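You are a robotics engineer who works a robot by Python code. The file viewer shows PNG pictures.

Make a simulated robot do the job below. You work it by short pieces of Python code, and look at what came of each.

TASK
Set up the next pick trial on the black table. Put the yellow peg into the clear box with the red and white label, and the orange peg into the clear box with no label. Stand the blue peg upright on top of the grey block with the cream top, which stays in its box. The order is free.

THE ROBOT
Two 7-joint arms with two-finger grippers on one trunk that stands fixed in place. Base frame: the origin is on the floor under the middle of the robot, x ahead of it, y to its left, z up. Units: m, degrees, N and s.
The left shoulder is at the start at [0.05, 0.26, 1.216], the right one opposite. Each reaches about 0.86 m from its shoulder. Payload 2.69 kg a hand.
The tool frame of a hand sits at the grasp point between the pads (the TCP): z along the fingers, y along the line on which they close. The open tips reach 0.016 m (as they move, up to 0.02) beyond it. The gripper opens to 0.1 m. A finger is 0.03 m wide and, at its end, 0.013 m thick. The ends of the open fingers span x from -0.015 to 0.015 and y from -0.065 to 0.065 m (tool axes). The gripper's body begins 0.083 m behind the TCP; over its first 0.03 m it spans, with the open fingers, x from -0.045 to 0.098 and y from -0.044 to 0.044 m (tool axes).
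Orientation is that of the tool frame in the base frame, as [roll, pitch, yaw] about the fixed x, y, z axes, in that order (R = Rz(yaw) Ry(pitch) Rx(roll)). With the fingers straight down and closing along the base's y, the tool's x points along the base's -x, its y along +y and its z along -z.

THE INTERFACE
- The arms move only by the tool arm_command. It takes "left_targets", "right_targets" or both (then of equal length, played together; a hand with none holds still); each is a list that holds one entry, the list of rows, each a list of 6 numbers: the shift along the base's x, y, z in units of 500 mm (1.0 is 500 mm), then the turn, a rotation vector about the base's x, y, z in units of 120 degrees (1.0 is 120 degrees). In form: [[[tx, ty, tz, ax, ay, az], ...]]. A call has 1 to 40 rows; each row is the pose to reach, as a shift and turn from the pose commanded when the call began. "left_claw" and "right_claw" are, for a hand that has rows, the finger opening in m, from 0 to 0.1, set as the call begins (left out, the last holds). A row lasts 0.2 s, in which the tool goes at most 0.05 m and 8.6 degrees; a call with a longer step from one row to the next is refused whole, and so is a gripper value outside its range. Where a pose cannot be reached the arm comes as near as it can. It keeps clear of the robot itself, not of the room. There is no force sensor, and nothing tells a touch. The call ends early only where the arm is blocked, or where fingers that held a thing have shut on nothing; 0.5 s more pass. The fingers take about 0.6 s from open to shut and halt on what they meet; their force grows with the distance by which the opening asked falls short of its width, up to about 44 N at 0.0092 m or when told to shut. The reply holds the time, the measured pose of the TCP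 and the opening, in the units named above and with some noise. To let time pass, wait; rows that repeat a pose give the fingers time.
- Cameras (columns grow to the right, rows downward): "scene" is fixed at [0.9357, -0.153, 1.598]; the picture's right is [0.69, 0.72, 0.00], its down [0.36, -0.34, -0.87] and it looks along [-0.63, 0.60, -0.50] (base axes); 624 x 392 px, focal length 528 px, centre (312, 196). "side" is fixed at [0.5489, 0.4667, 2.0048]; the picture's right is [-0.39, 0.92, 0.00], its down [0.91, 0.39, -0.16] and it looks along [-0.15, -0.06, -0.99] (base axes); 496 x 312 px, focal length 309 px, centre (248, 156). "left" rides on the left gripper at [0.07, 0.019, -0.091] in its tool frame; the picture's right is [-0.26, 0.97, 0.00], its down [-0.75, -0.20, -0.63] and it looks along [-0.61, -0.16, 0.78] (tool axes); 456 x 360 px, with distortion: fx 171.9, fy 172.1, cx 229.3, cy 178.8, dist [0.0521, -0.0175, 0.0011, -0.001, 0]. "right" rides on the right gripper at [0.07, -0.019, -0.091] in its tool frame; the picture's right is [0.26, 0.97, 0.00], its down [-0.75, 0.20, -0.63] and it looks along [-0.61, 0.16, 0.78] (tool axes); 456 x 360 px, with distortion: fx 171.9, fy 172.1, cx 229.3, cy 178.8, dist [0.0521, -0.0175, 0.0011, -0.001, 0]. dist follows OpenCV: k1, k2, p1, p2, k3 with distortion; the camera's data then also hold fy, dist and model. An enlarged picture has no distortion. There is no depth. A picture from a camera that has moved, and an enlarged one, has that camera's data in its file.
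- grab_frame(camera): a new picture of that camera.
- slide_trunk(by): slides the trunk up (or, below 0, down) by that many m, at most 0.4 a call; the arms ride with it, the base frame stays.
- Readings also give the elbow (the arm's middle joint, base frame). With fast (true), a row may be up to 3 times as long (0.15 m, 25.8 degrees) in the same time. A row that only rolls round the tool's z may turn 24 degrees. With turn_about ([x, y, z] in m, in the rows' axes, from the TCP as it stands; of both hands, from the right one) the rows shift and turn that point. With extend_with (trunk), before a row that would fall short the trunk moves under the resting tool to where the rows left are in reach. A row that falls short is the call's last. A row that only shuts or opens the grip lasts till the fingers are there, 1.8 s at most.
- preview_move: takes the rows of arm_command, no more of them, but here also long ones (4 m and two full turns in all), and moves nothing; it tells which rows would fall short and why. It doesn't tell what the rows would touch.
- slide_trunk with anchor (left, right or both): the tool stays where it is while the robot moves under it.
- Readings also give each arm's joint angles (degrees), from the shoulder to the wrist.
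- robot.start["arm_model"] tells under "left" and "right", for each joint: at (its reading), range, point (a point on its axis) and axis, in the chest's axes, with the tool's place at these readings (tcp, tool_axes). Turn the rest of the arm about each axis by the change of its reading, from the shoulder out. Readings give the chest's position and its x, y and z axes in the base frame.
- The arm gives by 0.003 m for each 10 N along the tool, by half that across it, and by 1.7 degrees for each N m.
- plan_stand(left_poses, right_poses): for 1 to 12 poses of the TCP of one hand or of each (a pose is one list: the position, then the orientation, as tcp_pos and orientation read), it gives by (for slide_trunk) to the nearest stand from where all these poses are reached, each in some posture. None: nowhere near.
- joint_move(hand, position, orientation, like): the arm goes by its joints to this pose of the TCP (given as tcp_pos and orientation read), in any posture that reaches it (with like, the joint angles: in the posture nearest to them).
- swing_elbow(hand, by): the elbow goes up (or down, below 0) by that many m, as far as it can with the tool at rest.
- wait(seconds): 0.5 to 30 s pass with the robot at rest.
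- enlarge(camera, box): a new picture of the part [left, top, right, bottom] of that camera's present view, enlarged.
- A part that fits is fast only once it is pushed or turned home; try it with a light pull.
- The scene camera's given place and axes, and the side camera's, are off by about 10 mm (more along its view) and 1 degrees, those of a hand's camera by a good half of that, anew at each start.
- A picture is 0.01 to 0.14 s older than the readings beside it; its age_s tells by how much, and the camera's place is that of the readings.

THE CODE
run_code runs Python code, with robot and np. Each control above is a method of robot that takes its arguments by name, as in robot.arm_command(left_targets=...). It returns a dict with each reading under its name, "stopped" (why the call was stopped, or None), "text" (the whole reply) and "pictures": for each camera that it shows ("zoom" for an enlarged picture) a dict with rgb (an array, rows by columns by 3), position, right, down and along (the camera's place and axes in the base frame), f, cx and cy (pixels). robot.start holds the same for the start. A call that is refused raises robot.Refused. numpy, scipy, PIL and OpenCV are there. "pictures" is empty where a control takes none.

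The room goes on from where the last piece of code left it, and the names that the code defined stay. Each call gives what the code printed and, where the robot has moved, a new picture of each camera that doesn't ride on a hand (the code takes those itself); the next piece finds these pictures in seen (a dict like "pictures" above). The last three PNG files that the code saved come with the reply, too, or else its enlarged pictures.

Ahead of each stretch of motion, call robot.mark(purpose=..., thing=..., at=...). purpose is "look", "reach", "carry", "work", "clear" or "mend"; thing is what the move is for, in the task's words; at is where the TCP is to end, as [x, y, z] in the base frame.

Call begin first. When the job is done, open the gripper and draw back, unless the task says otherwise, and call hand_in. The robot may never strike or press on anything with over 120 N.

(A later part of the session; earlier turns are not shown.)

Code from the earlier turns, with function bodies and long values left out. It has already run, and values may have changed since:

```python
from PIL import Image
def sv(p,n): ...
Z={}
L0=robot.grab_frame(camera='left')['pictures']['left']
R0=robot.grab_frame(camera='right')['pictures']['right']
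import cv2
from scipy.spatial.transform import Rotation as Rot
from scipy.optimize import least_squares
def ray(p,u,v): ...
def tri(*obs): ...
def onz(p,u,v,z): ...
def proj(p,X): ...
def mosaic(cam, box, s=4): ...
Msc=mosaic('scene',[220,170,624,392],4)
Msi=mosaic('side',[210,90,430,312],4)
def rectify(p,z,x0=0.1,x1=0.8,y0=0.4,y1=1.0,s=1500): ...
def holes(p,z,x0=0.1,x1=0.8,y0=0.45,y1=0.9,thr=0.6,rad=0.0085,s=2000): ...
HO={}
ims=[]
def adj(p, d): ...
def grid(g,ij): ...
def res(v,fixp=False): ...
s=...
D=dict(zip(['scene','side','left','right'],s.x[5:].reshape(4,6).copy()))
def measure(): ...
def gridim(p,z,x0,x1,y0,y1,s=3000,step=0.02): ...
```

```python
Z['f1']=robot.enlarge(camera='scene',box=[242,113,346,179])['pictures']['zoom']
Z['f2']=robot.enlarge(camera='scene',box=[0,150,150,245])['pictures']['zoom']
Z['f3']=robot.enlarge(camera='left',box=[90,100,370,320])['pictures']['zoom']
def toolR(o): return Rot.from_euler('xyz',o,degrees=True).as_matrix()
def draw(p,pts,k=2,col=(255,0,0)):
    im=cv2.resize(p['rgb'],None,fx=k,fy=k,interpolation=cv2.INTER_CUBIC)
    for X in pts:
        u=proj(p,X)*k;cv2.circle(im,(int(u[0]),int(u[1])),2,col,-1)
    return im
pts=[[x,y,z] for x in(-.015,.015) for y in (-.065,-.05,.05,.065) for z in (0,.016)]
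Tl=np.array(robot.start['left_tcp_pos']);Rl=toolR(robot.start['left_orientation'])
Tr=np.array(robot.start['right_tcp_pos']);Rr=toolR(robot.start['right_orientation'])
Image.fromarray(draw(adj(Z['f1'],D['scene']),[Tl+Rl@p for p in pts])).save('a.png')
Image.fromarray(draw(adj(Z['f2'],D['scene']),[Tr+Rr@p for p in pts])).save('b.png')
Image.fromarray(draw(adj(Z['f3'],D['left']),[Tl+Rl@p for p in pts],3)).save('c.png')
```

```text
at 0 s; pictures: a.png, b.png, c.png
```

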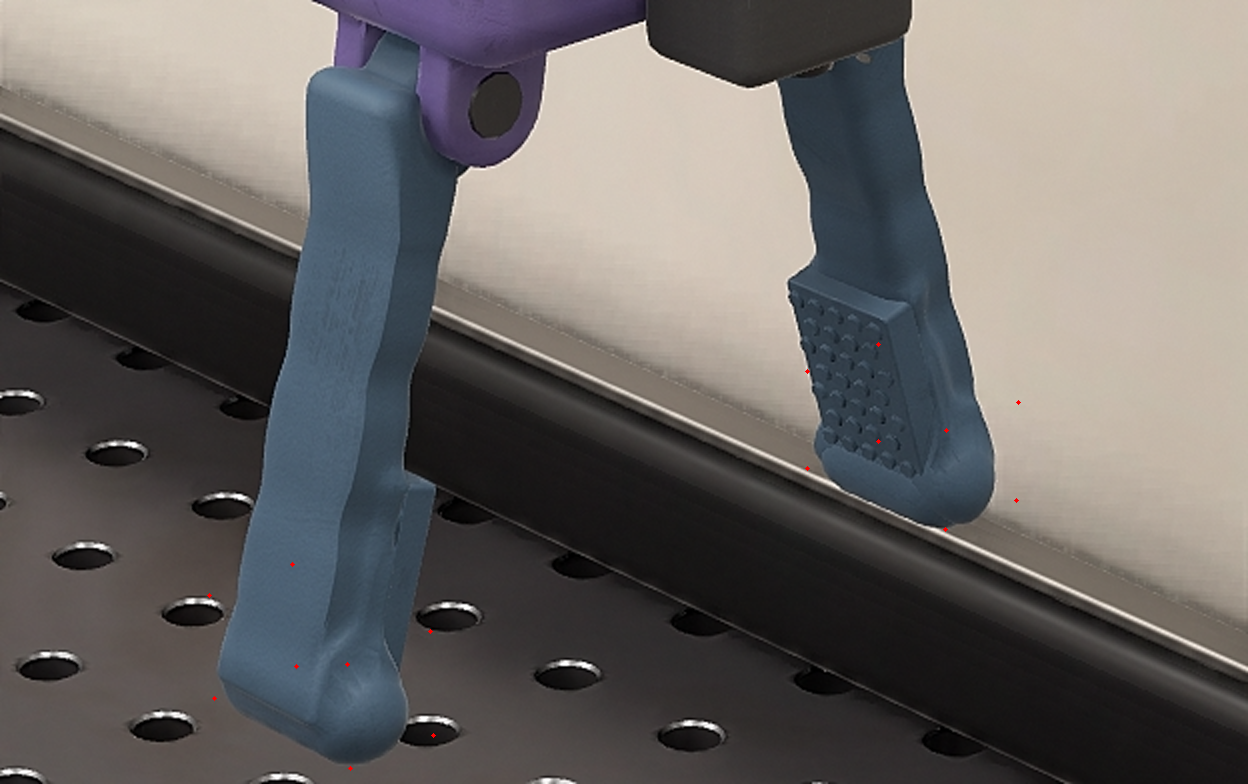

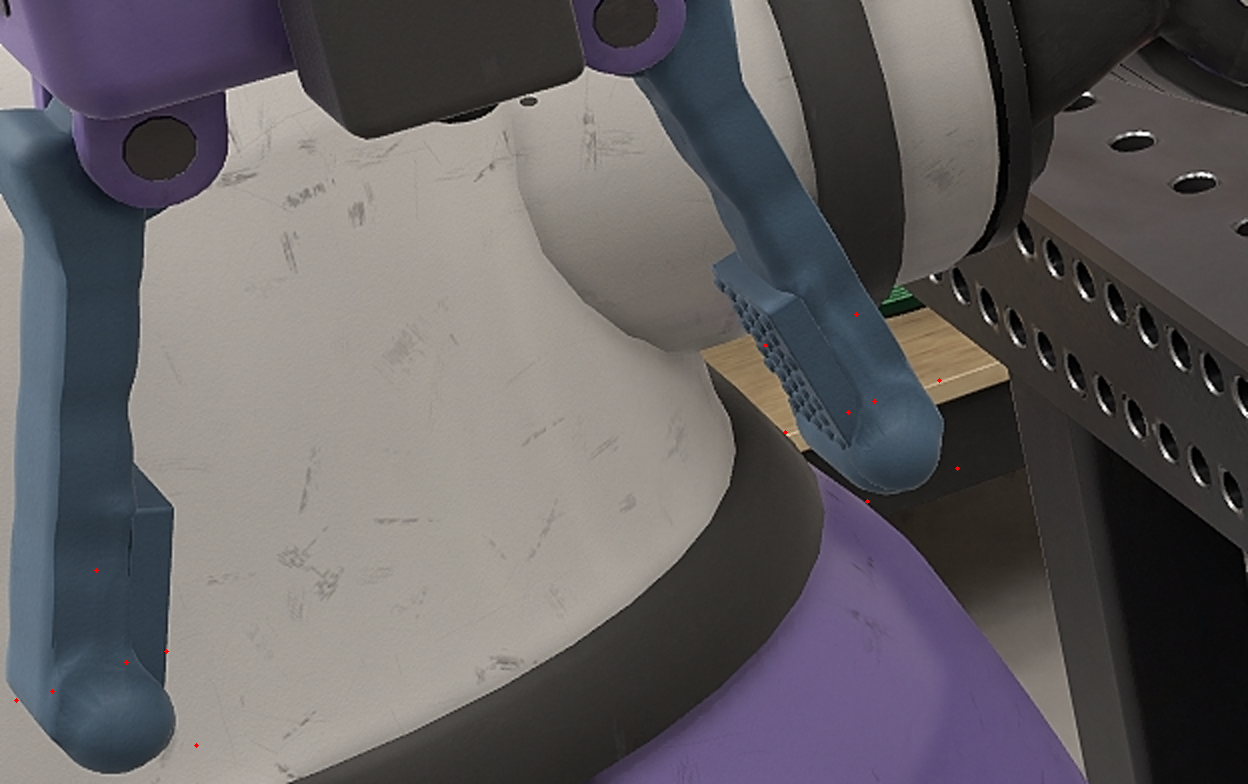

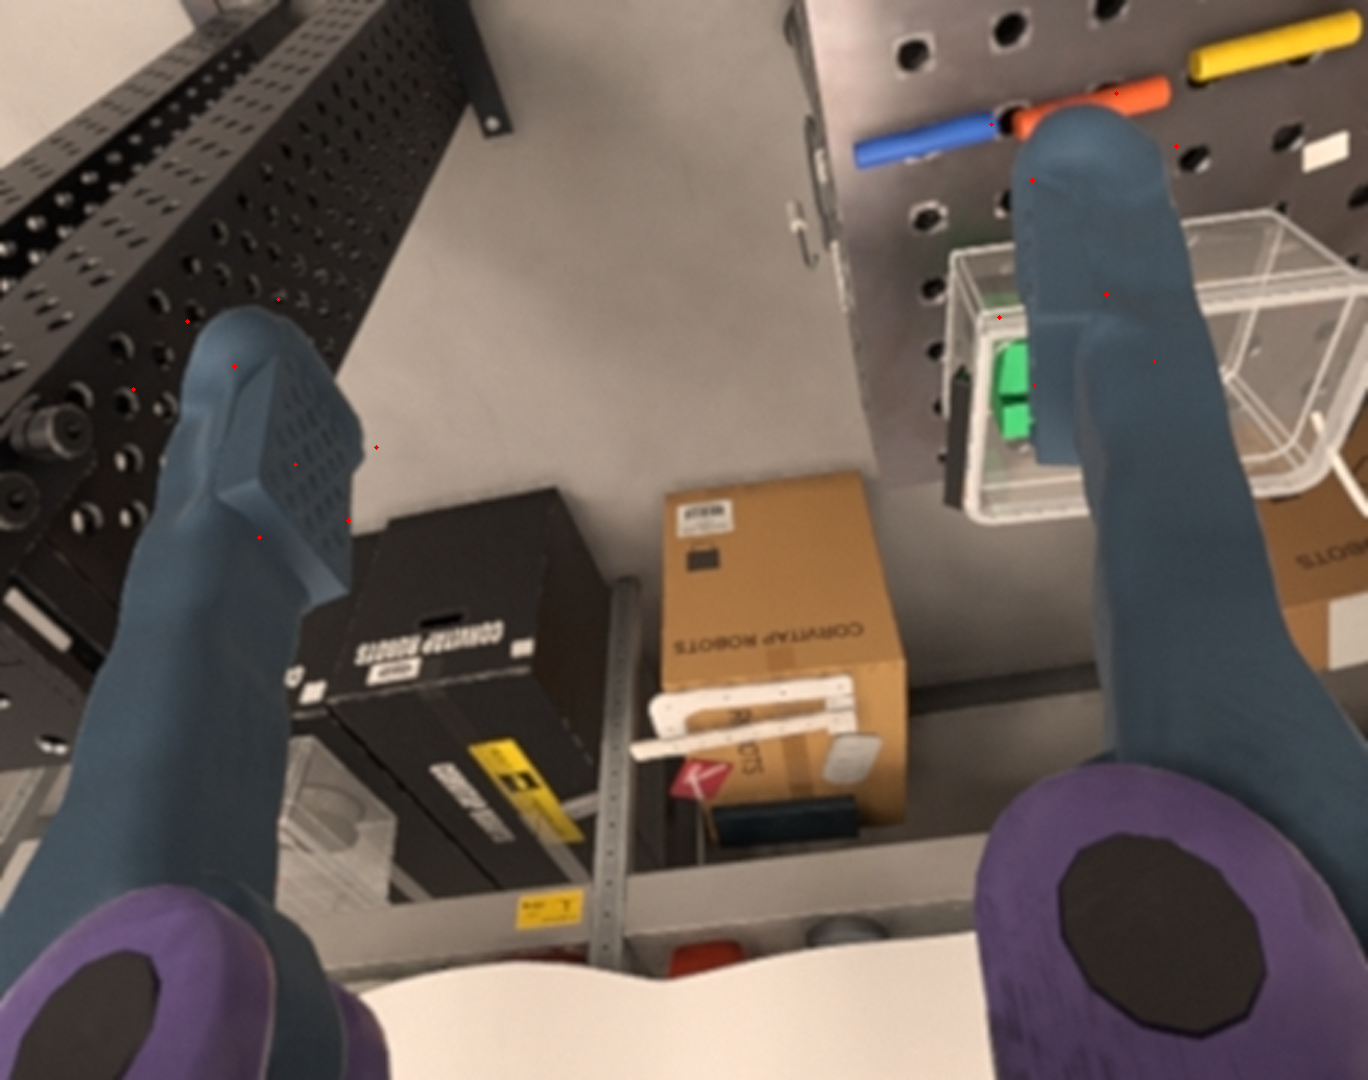

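```python
def planeim(p,O,A,B,a0,a1,b0,b1,s=5000,step=0.01):
    # rows along A, columns along B
    a=np.arange(a0,a1,1/s);b=np.arange(b0,b1,1/s)
    X,Y=np.meshgrid(a,b,indexing='ij')
    P=O+X.reshape(-1,1)*A+Y.reshape(-1,1)*B
    uv=proj(p,P).reshape(X.shape+(2,)).astype(np.float32)
    im=cv2.remap(p['rgb'],uv[...,0]-0.5,uv[...,1]-0.5,cv2.INTER_CUBIC);ov=im.copy()
    for x in np.arange(np.ceil(a0/step-1e-6)*step,a1,step):
        k=int(round((x-a0)*s));cv2.line(ov,(0,k),(im.shape[1],k),(0,255,255),1)
        for t in (im,ov):cv2.putText(t,'%.0f'%(x*1000),(0,k-2),0,0.4,(255,255,0),1)
    for y in np.arange(np.ceil(b0/step-1e-6)*step,b1,step):
        k=int(round((y-b0)*s));cv2.line(ov,(k,0),(k,im.shape[0]),(0,255,255),1)
        for t in (im,ov):cv2.putText(t,'%.0f'%(y*1000),(k+2,12),0,0.4,(255,255,0),1)
    return cv2.addWeighted(im,0.75,ov,0.25,0)
Z['f4']=robot.enlarge(camera='scene',box=[0,60,200,245])['pictures']['zoom']
Z['f5']=robot.enlarge(camera='scene',box=[200,5,400,180])['pictures']['zoom']
i1=planeim(adj(Z['f4'],D['scene']),Tr+Rr@[-0.01,0,0],Rr[:,2],Rr[:,1],-0.15,0.04,-0.08,0.08,4500)
i2=planeim(adj(Z['sc_l'],D['scene']),Tl+Rl@[-0.01,0,0],Rl[:,2],Rl[:,1],-0.15,0.04,-0.08,0.08,4500)
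Image.fromarray(np.hstack([i1,i2])).save('a.png')
i3=planeim(adj(L0,D['left']),Tl+Rl@[0.01,0,0],Rl[:,2],Rl[:,1],-0.11,0.04,-0.08,0.08,4500)
Image.fromarray(i3).save('b.png')
ex,ey,ez=np.eye(3)
Image.fromarray(np.hstack([planeim(adj(m,D[c]),ez*0.941,ex,ey,0.2,0.73,0.46,0.95,1800,0.02) for m,c in((Msi,'side'),(Msc,'scene'))])).save('c.png')
S0=robot.start['pictures']['side']
print('red peg on stand',tri((adj(S0,D['side']),51,97),(adj(R0,D['right']),86,178)),tri((adj(S0,D['side']),67,105),(adj(R0,D['right']),109,155)))
```

```text
red peg on stand (array([ 0.4769, -0.1974,  1.1235]), [0.0012, 0.0012]) (array([ 0.4746, -0.1951,  1.0508]), [0.0015, 0.0015])
at 0 s; pictures: a.png, b.png, c.png
```

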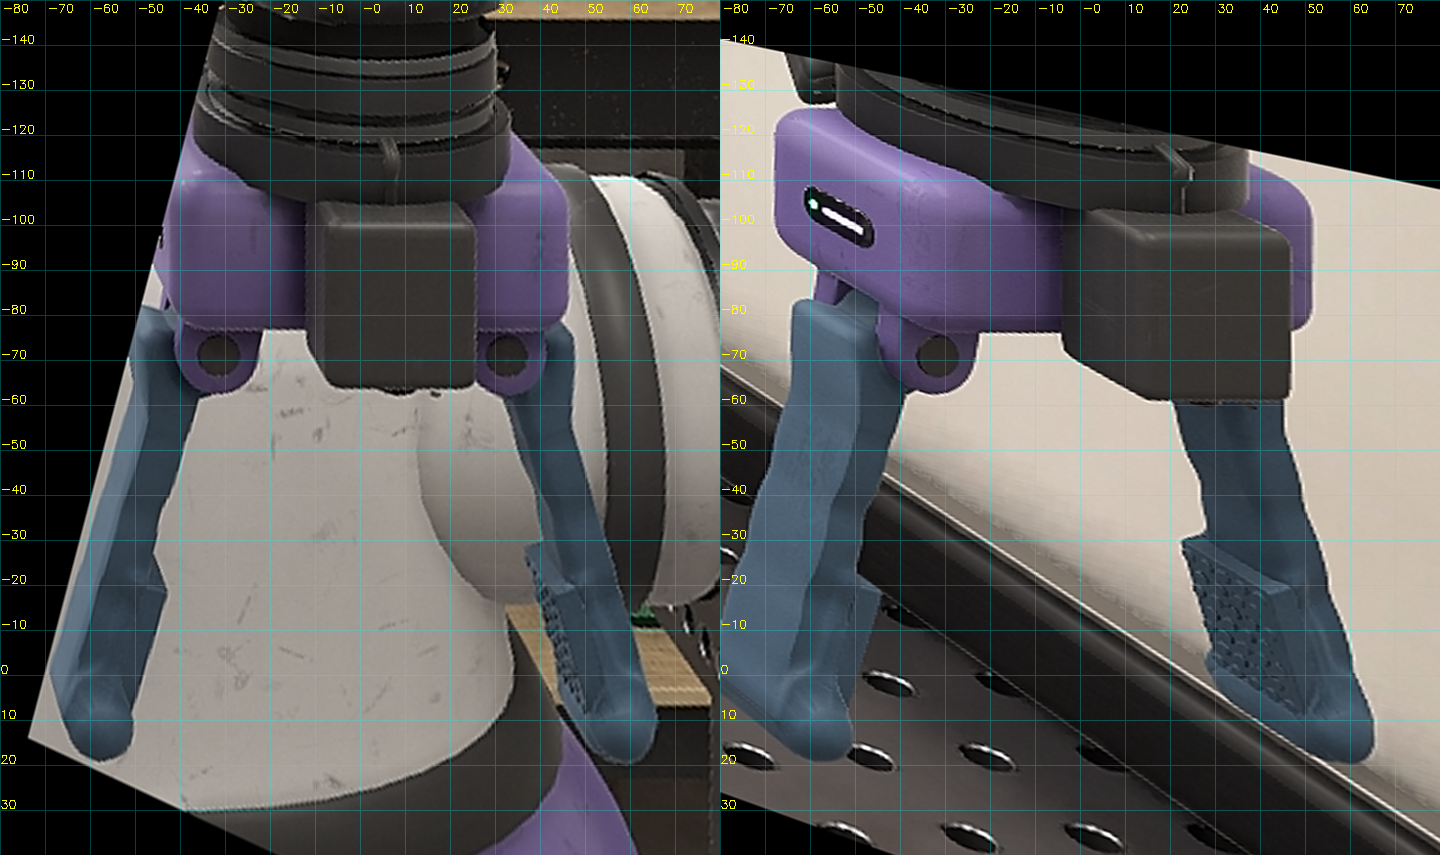

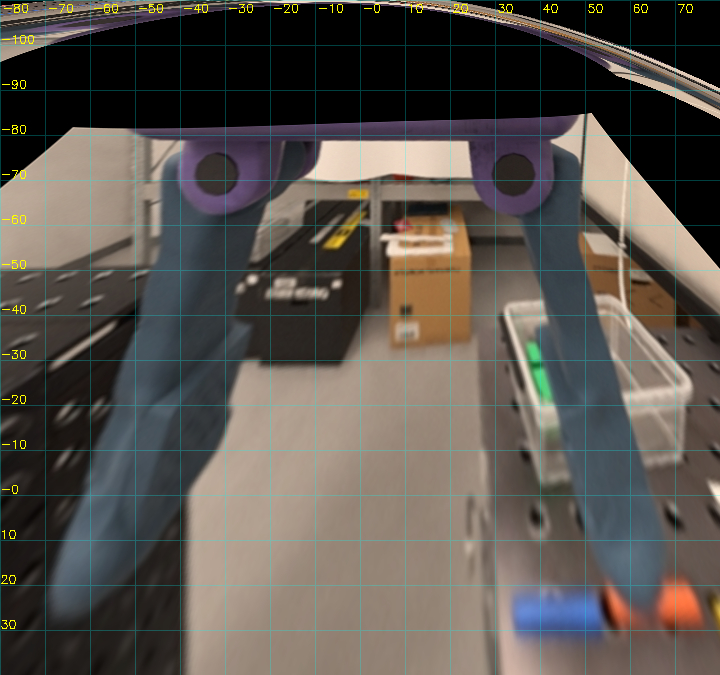

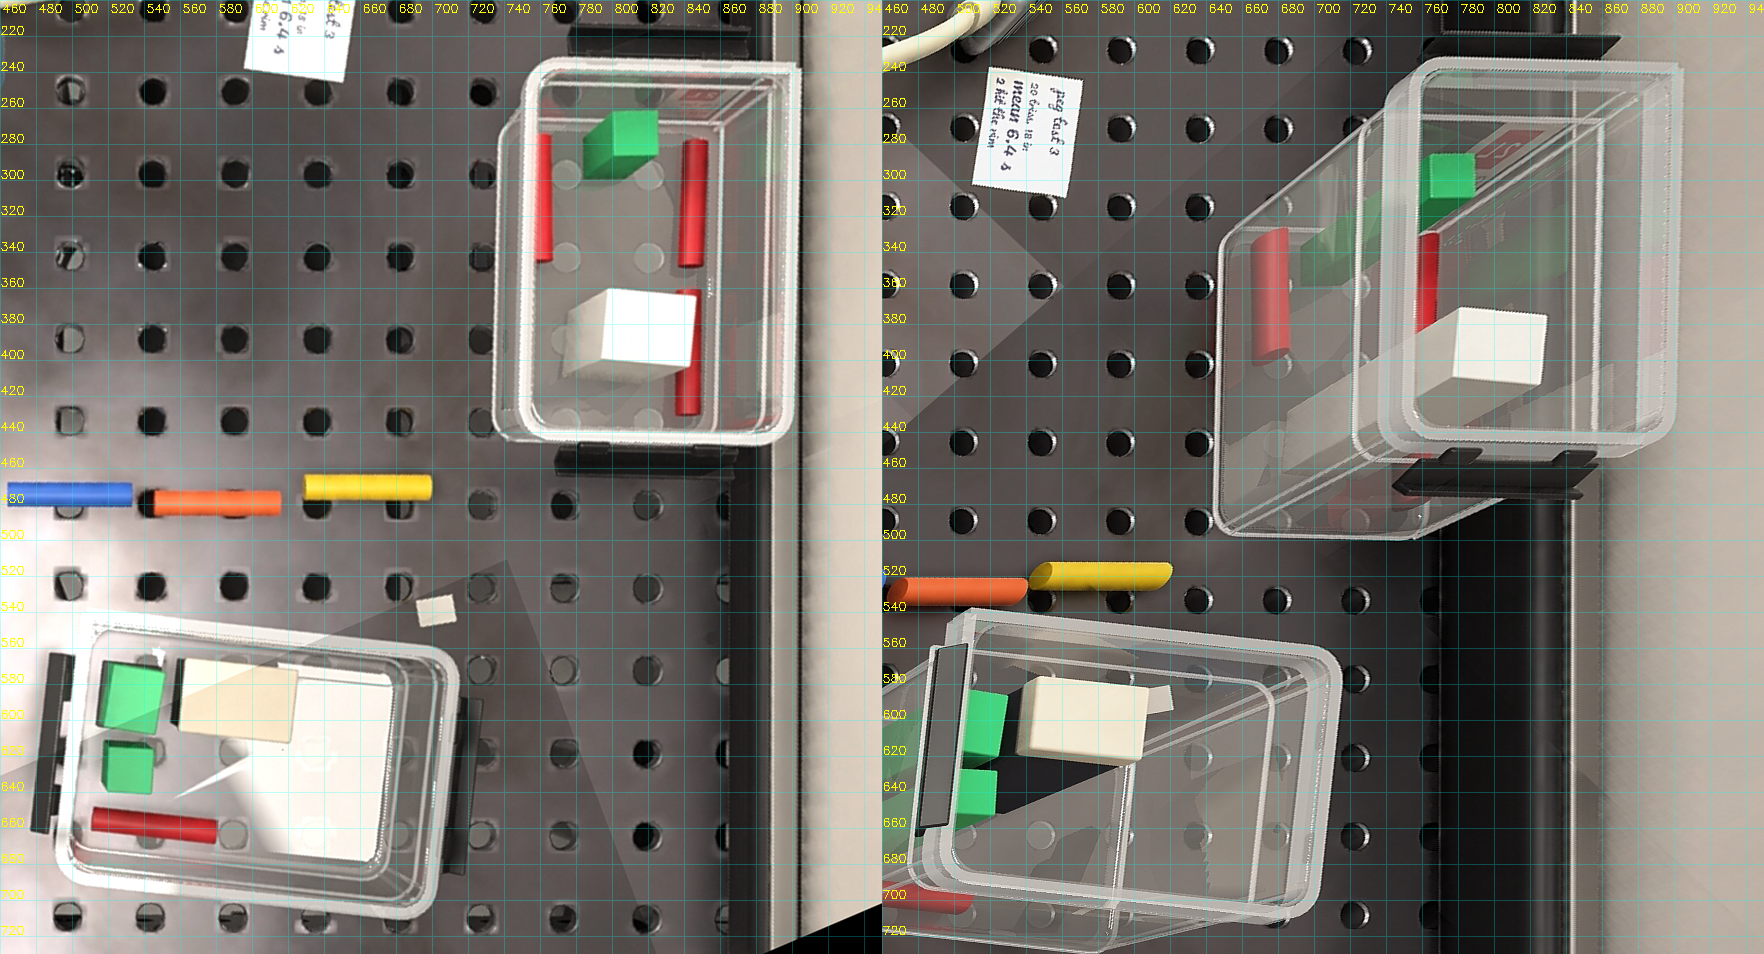

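```python
def rz(a): return Rot.from_euler('z',a,degrees=True).as_matrix()
def ry(a): return Rot.from_euler('y',a,degrees=True).as_matrix()
def rx(a): return Rot.from_euler('x',a,degrees=True).as_matrix()
def boxpts(x0,x1,y0,y1,z0,z1,st=0.006):
    g=[np.linspace(a,b,max(2,int(abs(b-a)/st)+1)) for a,b in((x0,x1),(y0,y1),(z0,z1))]
    P=np.stack(np.meshgrid(*g),-1).reshape(-1,3)
    k=np.isin(P[:,0],(x0,x1))|np.isin(P[:,1],(y0,y1))|np.isin(P[:,2],(z0,z1))
    return P[k]
def fingers(gap):
    a=np.arcsin(26/86.5)+np.arcsin((32-6.5-gap*500)/86.5)
    outl=np.array([(46,-77),(47,-60),(52,-42),(58,-20),(63,0),(64.5,9.5),(62.6,14),(58,16),(53.4,14),(50,7),(44,-20),(45,-23),(40,-42),(34,-62)],float)
    pts=np.vstack([np.linspace(outl[i],outl[i+1],5) for i in range(len(outl)-1)])-[32,-73]
    c,s_=np.cos(a),np.sin(a)
    q=np.stack([c*pts[:,0]-s_*pts[:,1],s_*pts[:,0]+c*pts[:,1]],1)+[32,-73]
    out=[]
    for y,z in q:
        w=13 if z>3 else 11
        for x in np.linspace(-w,w,5):
            out+= [(x,y,z),(x,-y,z)]
    return np.array(out)/1000
BODY=np.vstack([boxpts(-.026,.026,-.045,.045,-.12,-.081),boxpts(-.046,-.02,-.016,.016,-.12,-.080),boxpts(.02,.098,-.015,.045,-.125,-.081),
   boxpts(-.012,.012,.022,.042,-.082,-.064),boxpts(-.012,.012,-.042,-.022,-.082,-.064),boxpts(-.036,.036,-.036,.036,-.16,-.12,.012),boxpts(-.045,.045,-.05,.05,-.25,-.165,.015)])
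def sdbox(P,c,h,yaw):
    q=np.abs((P-c)@rz(yaw))-h
    return np.linalg.norm(np.maximum(q,0),axis=1)+np.minimum(q.max(1),0)
def sdtub(P,c,yaw):
    q=(P-[c[0],c[1],0])@rz(yaw);z=P[:,2];t=np.clip((z-0.848)/0.093,0,1)
    hx=0.063+0.006*t;hy=0.093+0.006*t;r=0.015
    a=np.abs(q[:,0])-hx+r;b=np.abs(q[:,1])-hy+r
    d=np.hypot(np.maximum(a,0),np.maximum(b,0))+np.minimum(np.maximum(a,b),0)-r
    d=np.abs(d-0.004)-0.004;e=z-0.942
    return np.hypot(np.maximum(d,0),np.maximum(e,0))+np.minimum(np.maximum(d,e),0)
OBS={'cream':([0.5897,0.594,0.886],[0.0205,0.032,0.039],-5.7),'gB1':([0.5895,0.536,0.883],[0.018,0.016,0.036],-5.7),'gB2':([0.630,0.532,0.884],[0.0135,0.0135,0.036],-4),
 'rB':([0.667,0.552,0.855],[0.007,0.038,0.007],-5.5),'white':([0.380,0.8245,0.887],[0.0195,0.0265,0.039],-3.5),'gA':([0.2665,0.821,0.879],[0.013,0.0125,0.031],0),
 'rA1':([0.290,0.784,0.855],[0.038,0.007,0.007],0),'rA2':([0.294,0.875,0.855],[0.038,0.007,0.007],-2),'rA3':([0.383,0.872,0.855],[0.038,0.007,0.007],0),
 'latA':([0.456,0.818,0.937],[0.011,0.05,0.009],-1),'latA2':([0.222,0.826,0.937],[0.011,0.05,0.009],-1),'latB':([0.613,0.488,0.94],[0.05,0.011,0.012],-5.5),'latB2':([0.636,0.718,0.935],[0.05,0.011,0.012],-5.5),
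 'wall':([0.3,1.02,1.3],[1.5,0.1,1],0)}
def clear(P,detail=False):
    d={n:sdbox(P,*map(np.array,o[:2]),o[2]).min() for n,o in OBS.items()}
    d['A']=sdtub(P,(0.3395,0.826),-1).min();d['B']=sdtub(P,(0.625,0.603),-5.5).min()
    if detail: return [(k,round(float(v)*1000,1)) for k,v in sorted(d.items(),key=lambda t:t[1])[:4]]
    return min(d.values())
DOWN=np.diag([1.,-1,-1])  # tool x along +x, fingers down
def hold(c,yaw,tilt,off=0,roll=0,dip=0,depth=0.013):
    # peg frame: x along the peg; tool x along it for tilt 0; tilt>0 points the fingers toward the peg's +x
    Rp=rz(yaw)@ry(dip)@rx(roll);R=Rp@ry(-tilt)@DOWN
    return np.array(c)+Rp[:,0]*off-R[:,2]*depth,R,Rp
F24=fingers(0.024);F14=fingers(0.014);HAND=np.vstack([F24,F14[::3],BODY])
def evalp(v,detail=False):
    c=[v[0],v[1],0.857+v[6]];T,R,Rp=hold(c,v[2],v[3],v[4],v[5])
    pg=c+np.outer(np.linspace(-.034,.034,12),Rp[:,0])
    w=T-R[:,2]*0.205;r=np.hypot(w[0]-0.05,w[1]-0.26)
    if detail: return clear(T+HAND@R.T,1),clear(pg,1),r,w[2],T
    return min(clear(T+HAND@R.T),clear(pg)-0.007+0.002)-2*max(0,r-0.643)
from scipy.optimize import differential_evolution
import time;t0=time.time()
for yr in [(-90,0),(-180,-90)]:
    o=differential_evolution(lambda v:-evalp(v),[(.3,.34),(.79,.86),yr,(0,0.01),(-.012,.012),(-5,5),(0,1e-5)],maxiter=40,popsize=8,seed=0,polish=False)
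    print('A',o.x,-o.fun,evalp(o.x,1),time.time()-t0)
for yr in [(-90,0),(0,90),(90,180),(-180,-90)]:
    o=differential_evolution(lambda v:-evalp(v),[(.6,.68),(.58,.69),yr,(-35,35),(-.02,.02),(-25,25),(0,0.002)],maxiter=60,popsize=8,seed=0,polish=False)
    print('B',o.x,-o.fun,evalp(o.x,1),time.time()-t0)
```

```text
A [  0.3168   0.8303 -38.3731   0.0086   0.0026  -1.2389   0.    ] 0.008757254298822388 ([('rA2', 8.8), ('rA1', 8.8), ('gA', 8.8), ('A', 8.8)], [('A', 13.8), ('white', 16.0), ('rA2', 16.7), ('gA', 20.9)], np.float64(0.6336659284459242), np.float64(1.0749554965423238), array([0.3191, 0.8289, 0.87  ])) 6.610100984573364
A [   0.3173    0.8311 -139.4371    0.0059    0.0059   -4.7531    0.    ] 0.006721777417379291 ([('white', 6.7), ('latA2', 6.8), ('rA1', 6.8), ('A', 7.4)], [('rA3', 11.9), ('gA', 12.0), ('A', 15.8), ('rA2', 17.6)], np.float64(0.6179549536237576), np.float64(1.074253565871845), array([0.3135, 0.8265, 0.87  ])) 13.222237348556519
B [  0.6484   0.6487 -88.0522  -0.2565   0.0023  22.4341   0.0018] 0.0031223828432078854 ([('B', 3.1), ('cream', 3.2), ('gB1', 9.1), ('latB2', 17.0)], [('B', 12.2), ('rB', 28.1), ('cream', 36.0), ('latB2', 68.2)], np.float64(0.6418820986692613), np.float64(1.060271486101883), array([0.6435, 0.6462, 0.8708])) 23.301266193389893
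B [ 0.6543  0.6518 41.2362 15.3793 -0.0197 -1.2689  0.0019] 0.010962283742400996 ([('cream', 11.0), ('B', 11.5), ('rB', 24.9), ('latB2', 28.1)], [('B', 16.0), ('cream', 16.4), ('rB', 52.3), ('latB2', 70.1)], np.float64(0.6427731314454562), np.float64(1.0690521191903872), array([0.6366, 0.6367, 0.8714])) 33.0605263710022
B [  0.6438   0.6259 152.1621   5.3851  -0.0042 -23.6243   0.0014] 0.0027260821218569728 ([('cream', 2.7), ('gB2', 3.0), ('B', 3.6), ('gB1', 7.7)], [('B', 15.7), ('cream', 16.3), ('rB', 20.5), ('gB2', 71.9)], np.float64(0.6385020302840856), np.float64(1.057284743973603), array([0.6462, 0.6188, 0.8703])) 42.674752950668335
B [   0.6485    0.6195 -158.4295  -16.7758   -0.0034   -7.1718    0.0012] -0.0029297800772055196 ([('B', -2.9), ('cream', 0.1), ('rB', 5.2), ('gB1', 11.4)], [('cream', 5.2), ('B', 11.6), ('rB', 32.6), ('gB1', 57.4)], np.float64(0.6354206026856876), np.float64(1.0652504819540332), array([0.6488, 0.6179, 0.8705])) 52.38729000091553
at 0 s; pictures: none, as the robot has not moved
```

```python
for yr in [(120,180),(180,260)]:
  for tl in (0.01,10):
    o=differential_evolution(lambda v:-evalp(v),[(.3,.34),(.79,.86),yr,(-tl,tl),(-.012,.012),(-8,8),(0,0.002)],maxiter=50,popsize=8,seed=1,polish=False)
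    print('A',o.x,-o.fun,evalp(o.x,1))
def eul(R): return Rot.from_matrix(R).as_euler('xyz',degrees=True)
def pose(T,R): return [float(a) for a in np.r_[T,eul(R)]]
AM=robot.start['arm_model']['left']
def fk(q,chest=np.array([0,0,1.216])):
    R=np.eye(3);t=np.zeros(3);P=[]
    for i in range(7):
        a=np.array(AM['axis'][i]);p=np.array(AM['point'][i]);P.append(R@p+t+chest)
        Ri=Rot.from_rotvec(a/np.linalg.norm(a)*np.radians(q[i]-AM['at'][i])).as_matrix()
        t=t+R@(p-Ri@p);R=R@Ri
    return R@AM['tcp']+t+chest,R@np.array(AM['tool_axes']).T,P
LO,HI=np.array(AM['range']).T
def ik(T,R,q0,cz=1.216):
    def f(q):
        t,r,_=fk(q,np.array([0,0,cz]))
        return np.r_[(t-T)*1000,Rot.from_matrix(r@R.T).as_rotvec()*300,(q-q0)*0.01]
    o=least_squares(f,np.clip(q0,LO+1.01,HI-1.01),bounds=(LO+1,HI-1))
    return o.x,np.linalg.norm(o.fun[:6])
Z['wall']=robot.enlarge(camera='scene',box=[150,0,450,190])['pictures']['zoom']
Z['cam']=robot.enlarge(camera='side',box=[60,0,310,157])['pictures']['zoom']
Z['cam2']=robot.enlarge(camera='left',box=[340,0,456,130])['pictures']['zoom']
```

```text
A [  0.318    0.8306 151.6049  -0.0031  -0.0071  -0.3229   0.002 ] 0.006867413390438276 ([('rA1', 6.9), ('latA2', 6.9), ('wall', 7.0), ('rA2', 10.3)], [('A', 11.9), ('white', 12.0), ('gA', 15.8), ('rA2', 21.4)], np.float64(0.6287964954738046), np.float64(1.0769569033748358), array([0.3241, 0.8272, 0.872 ]))
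A [  0.3173   0.8291 141.741    8.1652   0.0021  -5.1077   0.0019] 0.009233792026347198 ([('white', 9.2), ('rA1', 9.2), ('rA2', 9.2), ('gA', 9.4)], [('A', 14.4), ('white', 15.4), ('rA2', 17.9), ('gA', 20.0)], np.float64(0.6039730438316966), np.float64(1.0738265634107511), array([0.3164, 0.8284, 0.8717]))
A [  0.3208   0.833  213.7013  -0.0083   0.0061  -7.3069   0.0019] 0.007994569259180191 ([('latA2', 8.0), ('white', 8.1), ('A', 8.2), ('rA1', 8.2)], [('white', 13.0), ('gA', 13.0), ('rA3', 13.1), ('A', 17.0)], np.float64(0.6145672841549978), np.float64(1.075083869853857), array([0.3166, 0.8282, 0.8717]))
A [  0.3208   0.831  216.1983   2.8081   0.005    2.0882   0.0019] 0.008695031815519347 ([('latA2', 8.7), ('rA1', 8.8), ('white', 9.2), ('rA2', 9.5)], [('gA', 13.8), ('white', 13.9), ('rA3', 13.9), ('A', 17.8)], np.float64(0.6407676535212867), np.float64(1.076480701757039), array([0.317 , 0.8288, 0.8719]))
at 0 s; pictures: 041_zoom.png, 042_zoom.png, 043_zoom.png
```

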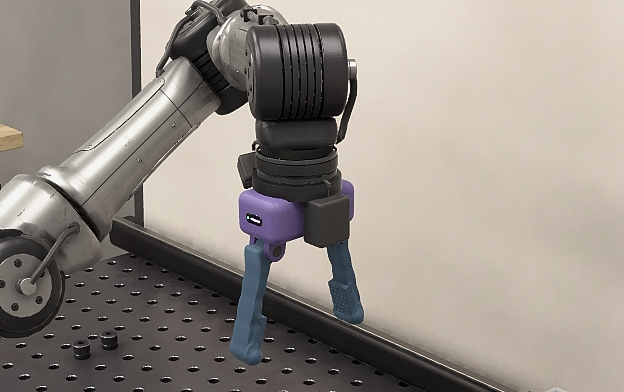

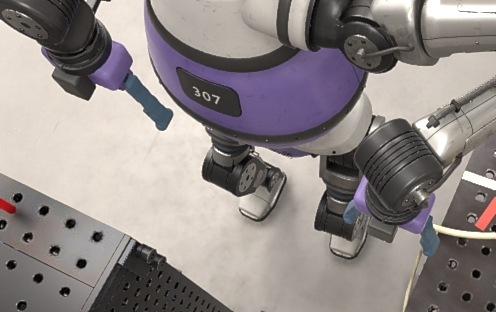

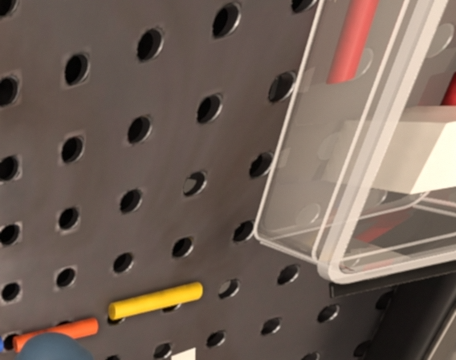

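```python
PY=np.array([0.4642,0.6806,0.852]);PO=np.array([0.4735,0.591,0.852]);PB=np.array([0.4681,0.502,0.852])
for v in ([0.3175,0.829,142,8,0,-5,0.001],[0.3175,0.829,142,10,0,-3,0.001],[0.3175,0.829,145,8,0,-4,0.001],[0.654,0.652,43,15,-.02,0,0.001],[0.654,0.652,46,15,-.02,0,0.001],[0.654,0.652,43,17,-.018,0,0.001]):
    T,R,_=hold([v[0],v[1],0.857+v[6]],*v[2:6])
    print(v,evalp(v,1),'maxy',(T+HAND@R.T)[:,1].max())
gy=hold(PY,90.5,8,0,depth=0.0145);py=hold([0.3175,0.829,0.857],142,8,0,-5,depth=0.0145)
go=hold(PO,90.5,15,-.02,depth=0.015);po=hold([0.654,0.652,0.857],43,15,-.02,depth=0.015)
gb=hold(PB,90.5,0,0.015,depth=0.0135);pb=hold([0.5897,0.594,0.963],30,0,0.015,dip=-90,depth=0.0135)
print(pb)
print(robot.plan_stand(left_poses=[pose(*p[:2]) for p in (gy,py,go,po,gb,pb)])['text'])
for p in (gy,py,go,po,gb,pb): print(robot.plan_stand(left_poses=[pose(*p[:2])])['text'])
from scipy.spatial.transform import Slerp
def up(p,h): return (p[0]+[0,0,h],p[1])
seq=[(Tl-[0,0,.12],Rl),up(gy,.1),gy,up(gy,.12),up(py,.12),py,up(py,.12),up(go,.12),go,up(go,.12),up(po,.11),po,up(po,.11),up(gb,.12),gb,up(gb,.12),up(pb,.05),pb]
q=np.array(AM['at'])
for a,b in zip(seq,seq[1:]):
    sl=Slerp([0,1],Rot.from_matrix([a[1],b[1]]))
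    for t in np.linspace(0,1,9)[1:]:
        q,e=ik(a[0]+(b[0]-a[0])*t,sl(t).as_matrix(),q,1.096)
    print(q.round(0),round(e,1),fk(q,np.array([0,0,1.096]))[2][3])
```

```text
[0.3175, 0.829, 142, 8, 0, -5, 0.001] ([('white', 7.3), ('rA1', 7.8), ('A', 9.7), ('rA2', 10.5)], [('A', 14.4), ('white', 15.1), ('rA2', 18.2), ('gA', 19.9)], np.float64(0.6041986908261651), np.float64(1.073056956349839), array([0.3182, 0.827 , 0.8708])) maxy 0.9086891662617772
[0.3175, 0.829, 142, 10, 0, -3, 0.001] ([('white', 3.8), ('rA1', 7.8), ('rA2', 10.4), ('wall', 10.7)], [('A', 14.4), ('white', 15.1), ('rA2', 18.2), ('gA', 19.9)], np.float64(0.6103578864741276), np.float64(1.0723938675904947), array([0.3189, 0.8271, 0.8708])) maxy 0.9092610802219243
[0.3175, 0.829, 145, 8, 0, -4, 0.001] ([('rA1', 7.6), ('white', 7.6), ('rA2', 10.2), ('A', 12.0)], [('A', 13.4), ('white', 14.2), ('gA', 18.1), ('rA2', 19.6)], np.float64(0.6093424846580097), np.float64(1.0733525699583057), array([0.3185, 0.8272, 0.8708])) maxy 0.9078334776370781
[0.654, 0.652, 43, 15, -0.02, 0, 0.001] ([('cream', 9.0), ('B', 13.5), ('rB', 23.7), ('latB2', 27.4)], [('B', 16.6), ('cream', 16.6), ('rB', 51.6), ('latB2', 70.6)], np.float64(0.6449347630254275), np.float64(1.068571830131017), array([0.6369, 0.6361, 0.8706])) maxy 0.6972964701658023
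[0.654, 0.652, 46, 15, -0.02, 0, 0.001] ([('cream', 6.8), ('B', 14.7), ('rB', 22.2), ('latB2', 27.1)], [('B', 15.5), ('cream', 17.5), ('rB', 49.8), ('latB2', 70.1)], np.float64(0.6458259684381221), np.float64(1.068571830131017), array([0.6378, 0.6352, 0.8706])) maxy 0.6986254998891136
[0.654, 0.652, 43, 17, -0.018, 0, 0.001] ([('cream', 8.2), ('B', 12.4), ('rB', 23.8), ('latB2', 30.0)], [('B', 16.6), ('cream', 16.6), ('rB', 51.6), ('latB2', 70.6)], np.float64(0.6397222766535233), np.float64(1.0664744367999417), array([0.6381, 0.6371, 0.8704])) maxy 0.6958664458452041
(array([0.578 , 0.5872, 0.978 ]), array([[ 0.   ,  0.5  ,  0.866],
       [ 0.   , -0.866,  0.5  ],
       [ 1.   ,  0.   , -0.   ]]), array([[ 0.   , -0.5  , -0.866],
       [ 0.   ,  0.866, -0.5  ],
       [ 1.   ,  0.   ,  0.   ]]))
code13:10: UserWarning: Gimbal lock detected. Setting third angle to zero since it is not possible to uniquely determine all angles.
  print(robot.plan_stand(left_poses=[pose(*p[:2]) for p in (gy,py,go,po,gb,pb)])['text'])
by: None
by: -0.1
by: -0.1
by: 0.0
by: None
by: 0.0
code13:11: UserWarning: Gimbal lock detected. Setting third angle to zero since it is not possible to uniquely determine all angles.
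  for p in (gy,py,go,po,gb,pb): print(robot.plan_stand(left_poses=[pose(*p[:2])])['text'])
by: 0.0
[ -39.  117.   22.   63.  110.  -80. -103.] 0.0 [0.1613 0.5518 1.2043]
[ -51.  115.   22.   65.  111.  -68. -101.] 0.0 [0.1761 0.5557 1.1729]
[ -37.  117.   22.   62.  110.  -83. -104.] 0.0 [0.1608 0.5495 1.2109]
[-17. 105.   8.  47.  98. -90. -77.] 0.0 [0.0947 0.5785 1.1726]
[-31.  99.   9.  51. 101. -75. -74.] 0.0 [0.0946 0.5856 1.132 ]
[-17. 105.   8.  47.  98. -90. -77.] 0.0 [0.0948 0.5783 1.173 ]
[-31. 122.  20.  86. 103. -81. -79.] 0.0 [0.1592 0.537  1.2396]
[-45. 121.  19.  88.  99. -66. -74.] 0.0 [0.1868 0.5409 1.204 ]
[-31. 122.  21.  86. 103. -81. -79.] 0.0 [0.1592 0.5371 1.2395]
[ -65.  146.    6.   28.  157.  -69. -163.] 8.1 [0.3073 0.4429 1.194 ]
[ -65.  145.   -0.   46.  159.  -49. -160.] 27.9 [0.3029 0.45   1.1919]
[ -65.  146.    6.   28.  157.  -69. -163.] 8.1 [0.3073 0.4429 1.194 ]
[ -26.  146.  -11.   87.  152.  -61. -102.] 0.0 [0.1881 0.4476 1.3306]
[ -40.  143.   -9.   89.  150.  -46. -100.] 0.0 [0.233  0.4632 1.2818]
[ -26.  146.  -11.   87.  152.  -61. -102.] 0.0 [0.1881 0.4476 1.3306]
[-33. 128.  -5. 106.  -9. -60. -34.] 0.0 [0.1751 0.5227 1.2529]
[-43. 126.  -1. 104. -13. -65. -30.] 0.0 [0.1979 0.5271 1.2228]
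at 0 s; pictures: scene, side
```

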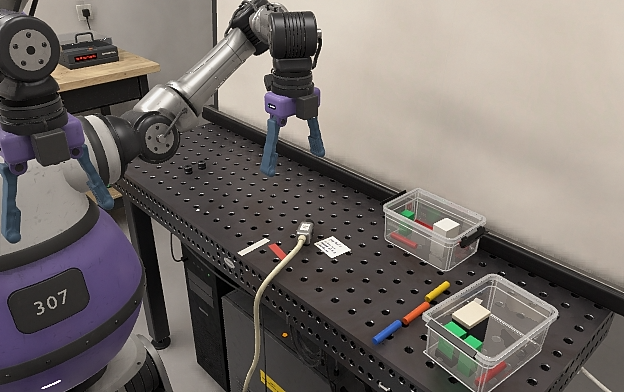

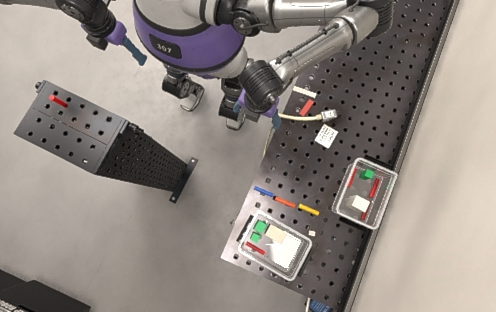

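```python
import warnings;warnings.filterwarnings('ignore')
def rw(p):
    w=p[0]-p[1][:,2]*0.205;return round(float(np.hypot(w[0]-.05,w[1]-.26)),4)
for yaw in (43,55):
  for t in (15,17,19,21,24,28):
    p=hold([0.654,0.652,0.857],yaw,t,-.02,depth=0.015)
    print(yaw,t,rw(p),robot.plan_stand(left_poses=[pose(*p[:2])])['text'])
def rows(cur,ps):
    return [[float(a) for a in np.r_[(p[0]-cur[0])/0.5,np.degrees(Rot.from_matrix(p[1]@cur[1].T).as_rotvec())/120]] for p in ps]
cur=(Tl,Rl)
r=robot.preview_move(left_targets=[rows(cur,seq[1:12])]);print(r['text'])
for j4 in (2,5,10,15,20,25,30,40):
    P=fk([90,30,0,j4,0,0,0])[2];print(j4,np.linalg.norm(P[5]-P[1]))
```

```text
43 15 0.6444 by: None
43 17 0.6372 by: None
43 19 0.63 by: None
43 21 0.623 by: None
43 24 0.6125 by: -0.1
43 28 0.599 by: -0.1
55 15 0.6494 by: None
55 17 0.6427 by: None
55 19 0.636 by: None
55 21 0.6295 by: None
55 24 0.6199 by: None
55 28 0.6075 by: -0.1
left hand would fall short: row 2, 5, 10, 11 (row 2: joint 1 at its end (1 is at the shoulder); short by 0.013 m and 0.0 degrees; the last pose is in reach with the trunk moved by -0.05 m; with extend_with the robot looks for a place from which the rows are in reach)
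2 0.6505575015122852
5 0.6510861568552245
10 0.6509758360577141
15 0.6496266357131316
20 0.6470411259137001
25 0.6432242318404282
30 0.6381832244629441
40 0.6244695958704024
at 0 s; pictures: scene, side
```

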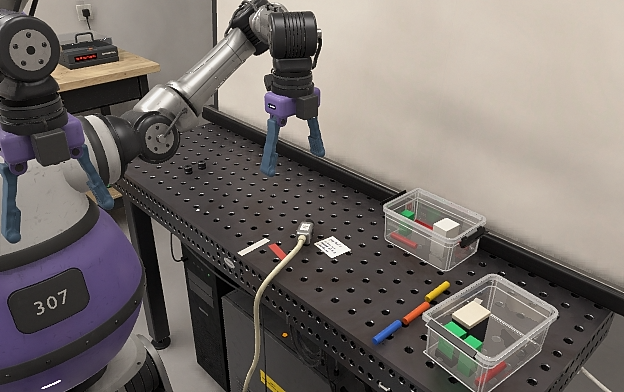

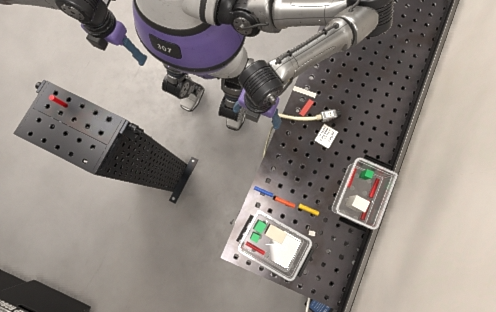

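```python
for h in (0.10,0.15,0.2,0.25):
  for t in (15,18,21,25):
    p=hold([0.654,0.652,0.857],43,t,-.02,depth=0.015)
    sq=[up(a,h) for a in [up(gy,.1),gy,up(gy,.12),up(py,.12),py,up(py,.12),up(go,.12),go,up(go,.12),up(p,.11),up(p,.05),p]]
    r=robot.preview_move(left_targets=[rows(cur,sq)]);print(h,t,rw(p),r['text'])
```

```text
0.1 15 0.6444 left hand would fall short: row 10, 11, 12 (row 10: joint 1, 2 at its end (1 is at the shoulder); short by 0.008 m and 2.0 degrees; another posture of the arm reaches the last pose; with extend_with the robot looks for a place from which the rows are in reach)
0.1 18 0.6336 left hand would fall short: row 11, 12 (row 11: joint 1, 2, 5 at its end (1 is at the shoulder); short by 0.02 m and 0.0 degrees; another posture of the arm reaches the last pose; with extend_with the robot looks for a place from which the rows are in reach)
0.1 21 0.623 left hand would fall short: row 12 (row 12: joint 1, 2 at its end (1 is at the shoulder); short by 0.041 m and 0.0 degrees; another posture of the arm reaches the last pose; with extend_with the robot looks for a place from which the rows are in reach)
0.1 25 0.6091 left hand would fall short: row 12 (row 12: joint 1 at its end (1 is at the shoulder); short by 0.019 m and 0.0 degrees; another posture of the arm reaches the last pose; with extend_with the robot looks for a place from which the rows are in reach)
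0.15 15 0.6444 left hand would fall short: row 10, 11, 12 (row 10: joint 1, 2 at its end (1 is at the shoulder); short by 0.008 m and 2.0 degrees; another posture of the arm reaches the last pose; with extend_with the robot looks for a place from which the rows are in reach)
0.15 18 0.6336 left hand would fall short: row 12 (row 12: joint 1, 2 at its end (1 is at the shoulder); short by 0.021 m and 0.0 degrees; another posture of the arm reaches the last pose; with extend_with the robot looks for a place from which the rows are in reach)
0.15 21 0.623 every row is in reach
0.15 25 0.6091 every row is in reach
0.2 15 0.6444 left hand would fall short: row 10, 11, 12 (row 10: joint 1, 2 at its end (1 is at the shoulder); short by 0.015 m and 4.0 degrees; another posture of the arm reaches the last pose; with extend_with the robot looks for a place from which the rows are in reach)
0.2 18 0.6336 every row is in reach
0.2 21 0.623 every row is in reach
0.2 25 0.6091 every row is in reach
0.25 15 0.6444 left hand would fall short: row 10, 11, 12 (row 10: joint 1, 2 at its end (1 is at the shoulder); short by 0.03 m and 8.0 degrees; another posture of the arm reaches the last pose; with extend_with the robot looks for a place from which the rows are in reach)
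0.25 18 0.6336 left hand would fall short: row 10, 11 (row 10: joint 2 at its end (1 is at the shoulder); short by 0.019 m and 5.0 degrees; another posture of the arm reaches the last pose; with extend_with the robot looks for a place from which the rows are in reach)
0.25 21 0.623 left hand would fall short: row 10 (row 10: joint 1, 2 at its end (1 is at the shoulder); short by 0.005 m and 1.0 degrees; another posture of the arm reaches the last pose; with extend_with the robot looks for a place from which the rows are in reach)
0.25 25 0.6091 every row is in reach
at 0 s; pictures: scene, side
```

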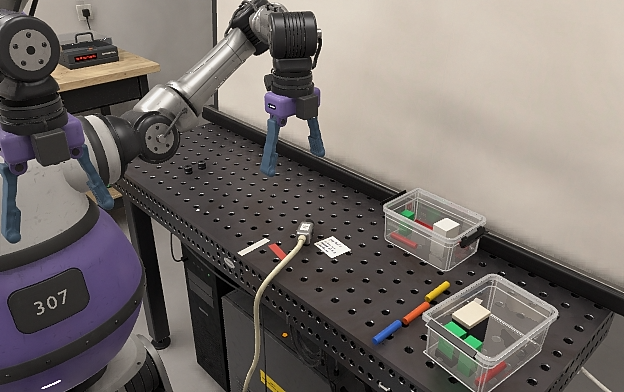

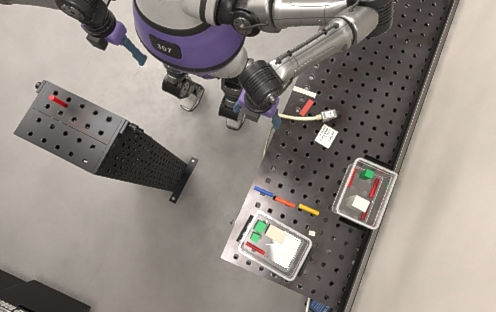

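```python
def evalq(v,detail=False,rmax=0.626):
    c=np.array([v[0],v[1],0.857+v[6]+0.038*abs(np.sin(np.radians(v[7])))]);T,R,Rp=hold(c,v[2],v[3],v[4],v[5],v[7],depth=0.016)
    pg=c+np.outer(np.linspace(-.034,.034,12),Rp[:,0]);r=rw((T,R))
    if detail: return clear(T+HAND@R.T,1),clear(pg,1),r,T
    return min(clear(T+HAND@R.T),clear(pg)-0.007+0.002)-2*max(0,r-rmax)
for dp,hh in ((0.01,0.001),(8,0.001),(0.01,0.006)):
    o=differential_evolution(lambda v:-evalq(v),[(.63,.67),(.63,.68),(30,65),(15,35),(-.024,.0),(-10,10),(0,hh),(0,dp)],maxiter=60,popsize=8,seed=0,polish=False)
    print('B',o.x,-o.fun,evalq(o.x,1))
sa=adj(S0,D['side'])
for u in [(46,80),(130,122),(96,176),(14,133)]: print(onz(sa,*u,1.05))
robot.enlarge(camera='scene',box=[0,230,260,392])
robot.enlarge(camera='left',box=[0,0,228,150])
robot.enlarge(camera='side',box=[130,30,290,140]);
```

```text
B [ 0.6537  0.6474 34.6464 19.2395 -0.0187  1.2666  0.0009  0.0054] 0.007971224517595833 ([('cream', 8.0), ('B', 8.0), ('rB', 25.5), ('gB1', 27.9)], [('cream', 13.1), ('B', 13.4), ('rB', 52.5), ('latB2', 74.3)], 0.626, array([0.6341, 0.6335, 0.873 ]))
B [ 0.651   0.6562 33.4114 28.1809 -0.0187  8.62    0.0008  7.9843] 0.01172802418187707 ([('cream', 11.8), ('B', 12.1), ('gB1', 28.4), ('gB2', 29.1)], [('B', 16.7), ('cream', 16.9), ('rB', 62.1), ('latB2', 70.4)], 0.6254, array([0.632 , 0.6412, 0.8805]))
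B [ 0.6521  0.6548 34.7875 19.4069 -0.0222  6.2601  0.0059  0.003 ] 0.01094078706727405 ([('cream', 11.0), ('B', 11.1), ('gB1', 27.9), ('gB2', 28.0)], [('cream', 15.9), ('B', 16.0), ('rB', 59.4), ('latB2', 66.4)], 0.6255, array([0.6304, 0.6378, 0.8779]))
[ 0.4264 -0.2977  1.05  ]
[0.4453 0.0179 1.05  ]
[ 0.6415 -0.001   1.05  ]
[ 0.6222 -0.3035  1.05  ]
at 0 s; pictures: 083_zoom.png, 084_zoom.png, 085_zoom.png
```

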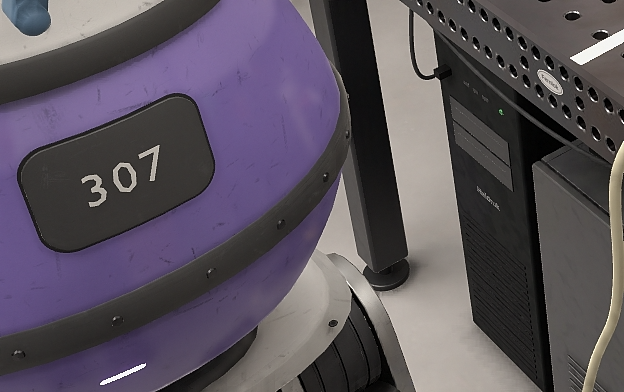

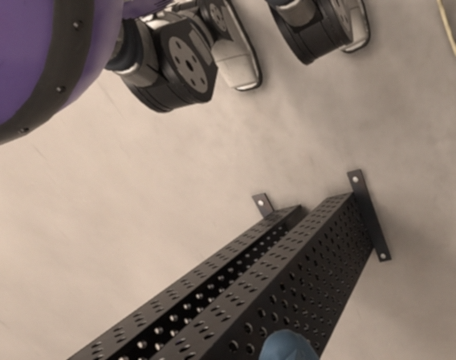

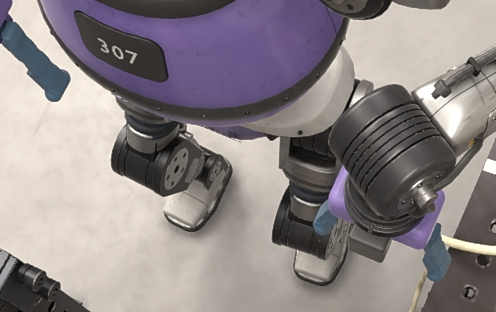

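```python
for yaw in (35,38,41):
    o=differential_evolution(lambda v:-evalq(v),[(.63,.67),(.63,.68),(yaw,yaw+.01),(15,21),(-.022,.0),(-10,10),(0,0.002),(0,2)],maxiter=50,popsize=8,seed=0,polish=False)
    v=o.x;print('B',v,-o.fun,evalq(v,1))
    p=hold([v[0],v[1],0.859],v[2],v[3],v[4],v[5],v[7],depth=0.016);go=hold(PO,90.5,v[3],v[4],depth=0.016)
    for h in (0.16,0.18,0.2):
        sq=[up(a,h) for a in [up(gy,.1),gy,up(gy,.12),up(py,.12),py,up(py,.12),up(go,.12),go,up(go,.12),up(p,.115),up(p,.05),p,up(p,.115),up(gb,.1),gb,up(gb,.1),up(pb,.05),pb]]
        r=robot.preview_move(left_targets=[rows(cur,sq)]);print(h,r['text'])
```

```text
B [ 0.6529  0.6515 35.0087 20.9726 -0.0216  4.4106  0.0016  1.8461] 0.009281257140012761 ([('B', 9.3), ('cream', 9.7), ('gB2', 27.2), ('gB1', 27.3)], [('cream', 14.4), ('B', 14.7), ('rB', 56.2), ('latB2', 71.5)], 0.6258, array([0.6316, 0.6352, 0.8756]))
0.16 every row is in reach
0.18 every row is in reach
0.2 every row is in reach
B [ 0.6519  0.6523 38.0051 20.9608 -0.0216  4.5209  0.0019  1.6415] 0.009097738781355183 ([('cream', 9.2), ('B', 9.3), ('gB2', 26.4), ('gB1', 27.9)], [('cream', 14.1), ('B', 17.0), ('rB', 56.0), ('latB2', 70.4)], 0.626, array([0.6314, 0.6348, 0.8757]))
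0.16 every row is in reach
0.18 every row is in reach
0.2 every row is in reach
B [ 0.6558  0.6542 41.009  20.9565 -0.0202  0.2457  0.002   0.3243] 0.007811227628461343 ([('cream', 7.8), ('B', 8.2), ('rB', 25.9), ('gB1', 29.8)], [('B', 14.6), ('cream', 18.7), ('rB', 53.3), ('latB2', 69.1)], 0.6259, array([0.6363, 0.6372, 0.8743]))
0.16 every row is in reach
0.18 every row is in reach
0.2 every row is in reach
at 0 s; pictures: scene, side
```

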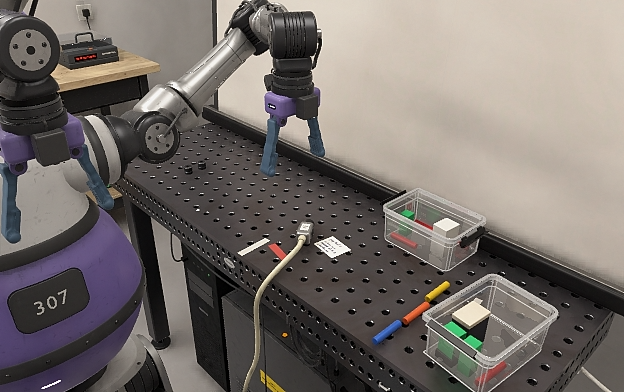

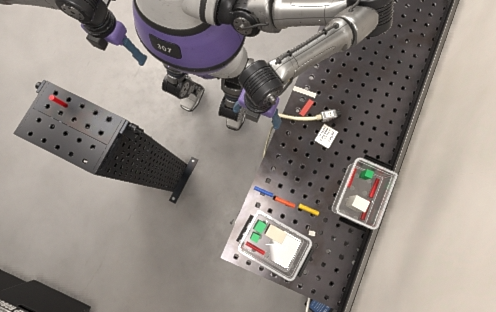

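```python
def shot(tag):
    p=robot.grab_frame(camera='left')['pictures']['left'];HC[tag]=p;return p
HC={'start':L0}
robot.mark(purpose='reach',thing='yellow peg',at=[float(a) for a in gy[0]])
r=robot.slide_trunk(by=-0.18);print(r['text']);last=r
sv(shot('low'),'a.png')
HC['lowz']=robot.enlarge(camera='left',box=[240,0,456,230])['pictures']['zoom']
```

```text
clock: 2.8
left_tcp_pos: [0.3141, 0.3955, 1.0422]
left_orientation: [-180.0, 0.1, -179.9]
left_finger_gap: 0.1002
left_joint angles: [11.9, 118.7, 12.7, 119.2, 127.1, -96.3, 31.6]
left_elbow: [0.0387, 0.5471, 1.1981]
right_tcp_pos: [0.3074, 0.0102, 1.084]
right_orientation: [179.9, 0.1, 180.0]
right_finger_gap: 0.1002
right_joint angles: [120.8, 10.4, -75.5, 99.6, -56.0, 102.4, -83.0]
right_elbow: [0.3307, -0.3008, 1.2105]
trunk travel left (down, up): [-0.094, 0.228]
chest position: [-0.0011, 0.0007, 1.038]
chest axes: [[1.0, 0.0, -0.0001], [0.0, 1.0, 0.0], [0.0001, 0.0, 1.0]]
at 3 s; pictures: scene, side, a.png
```

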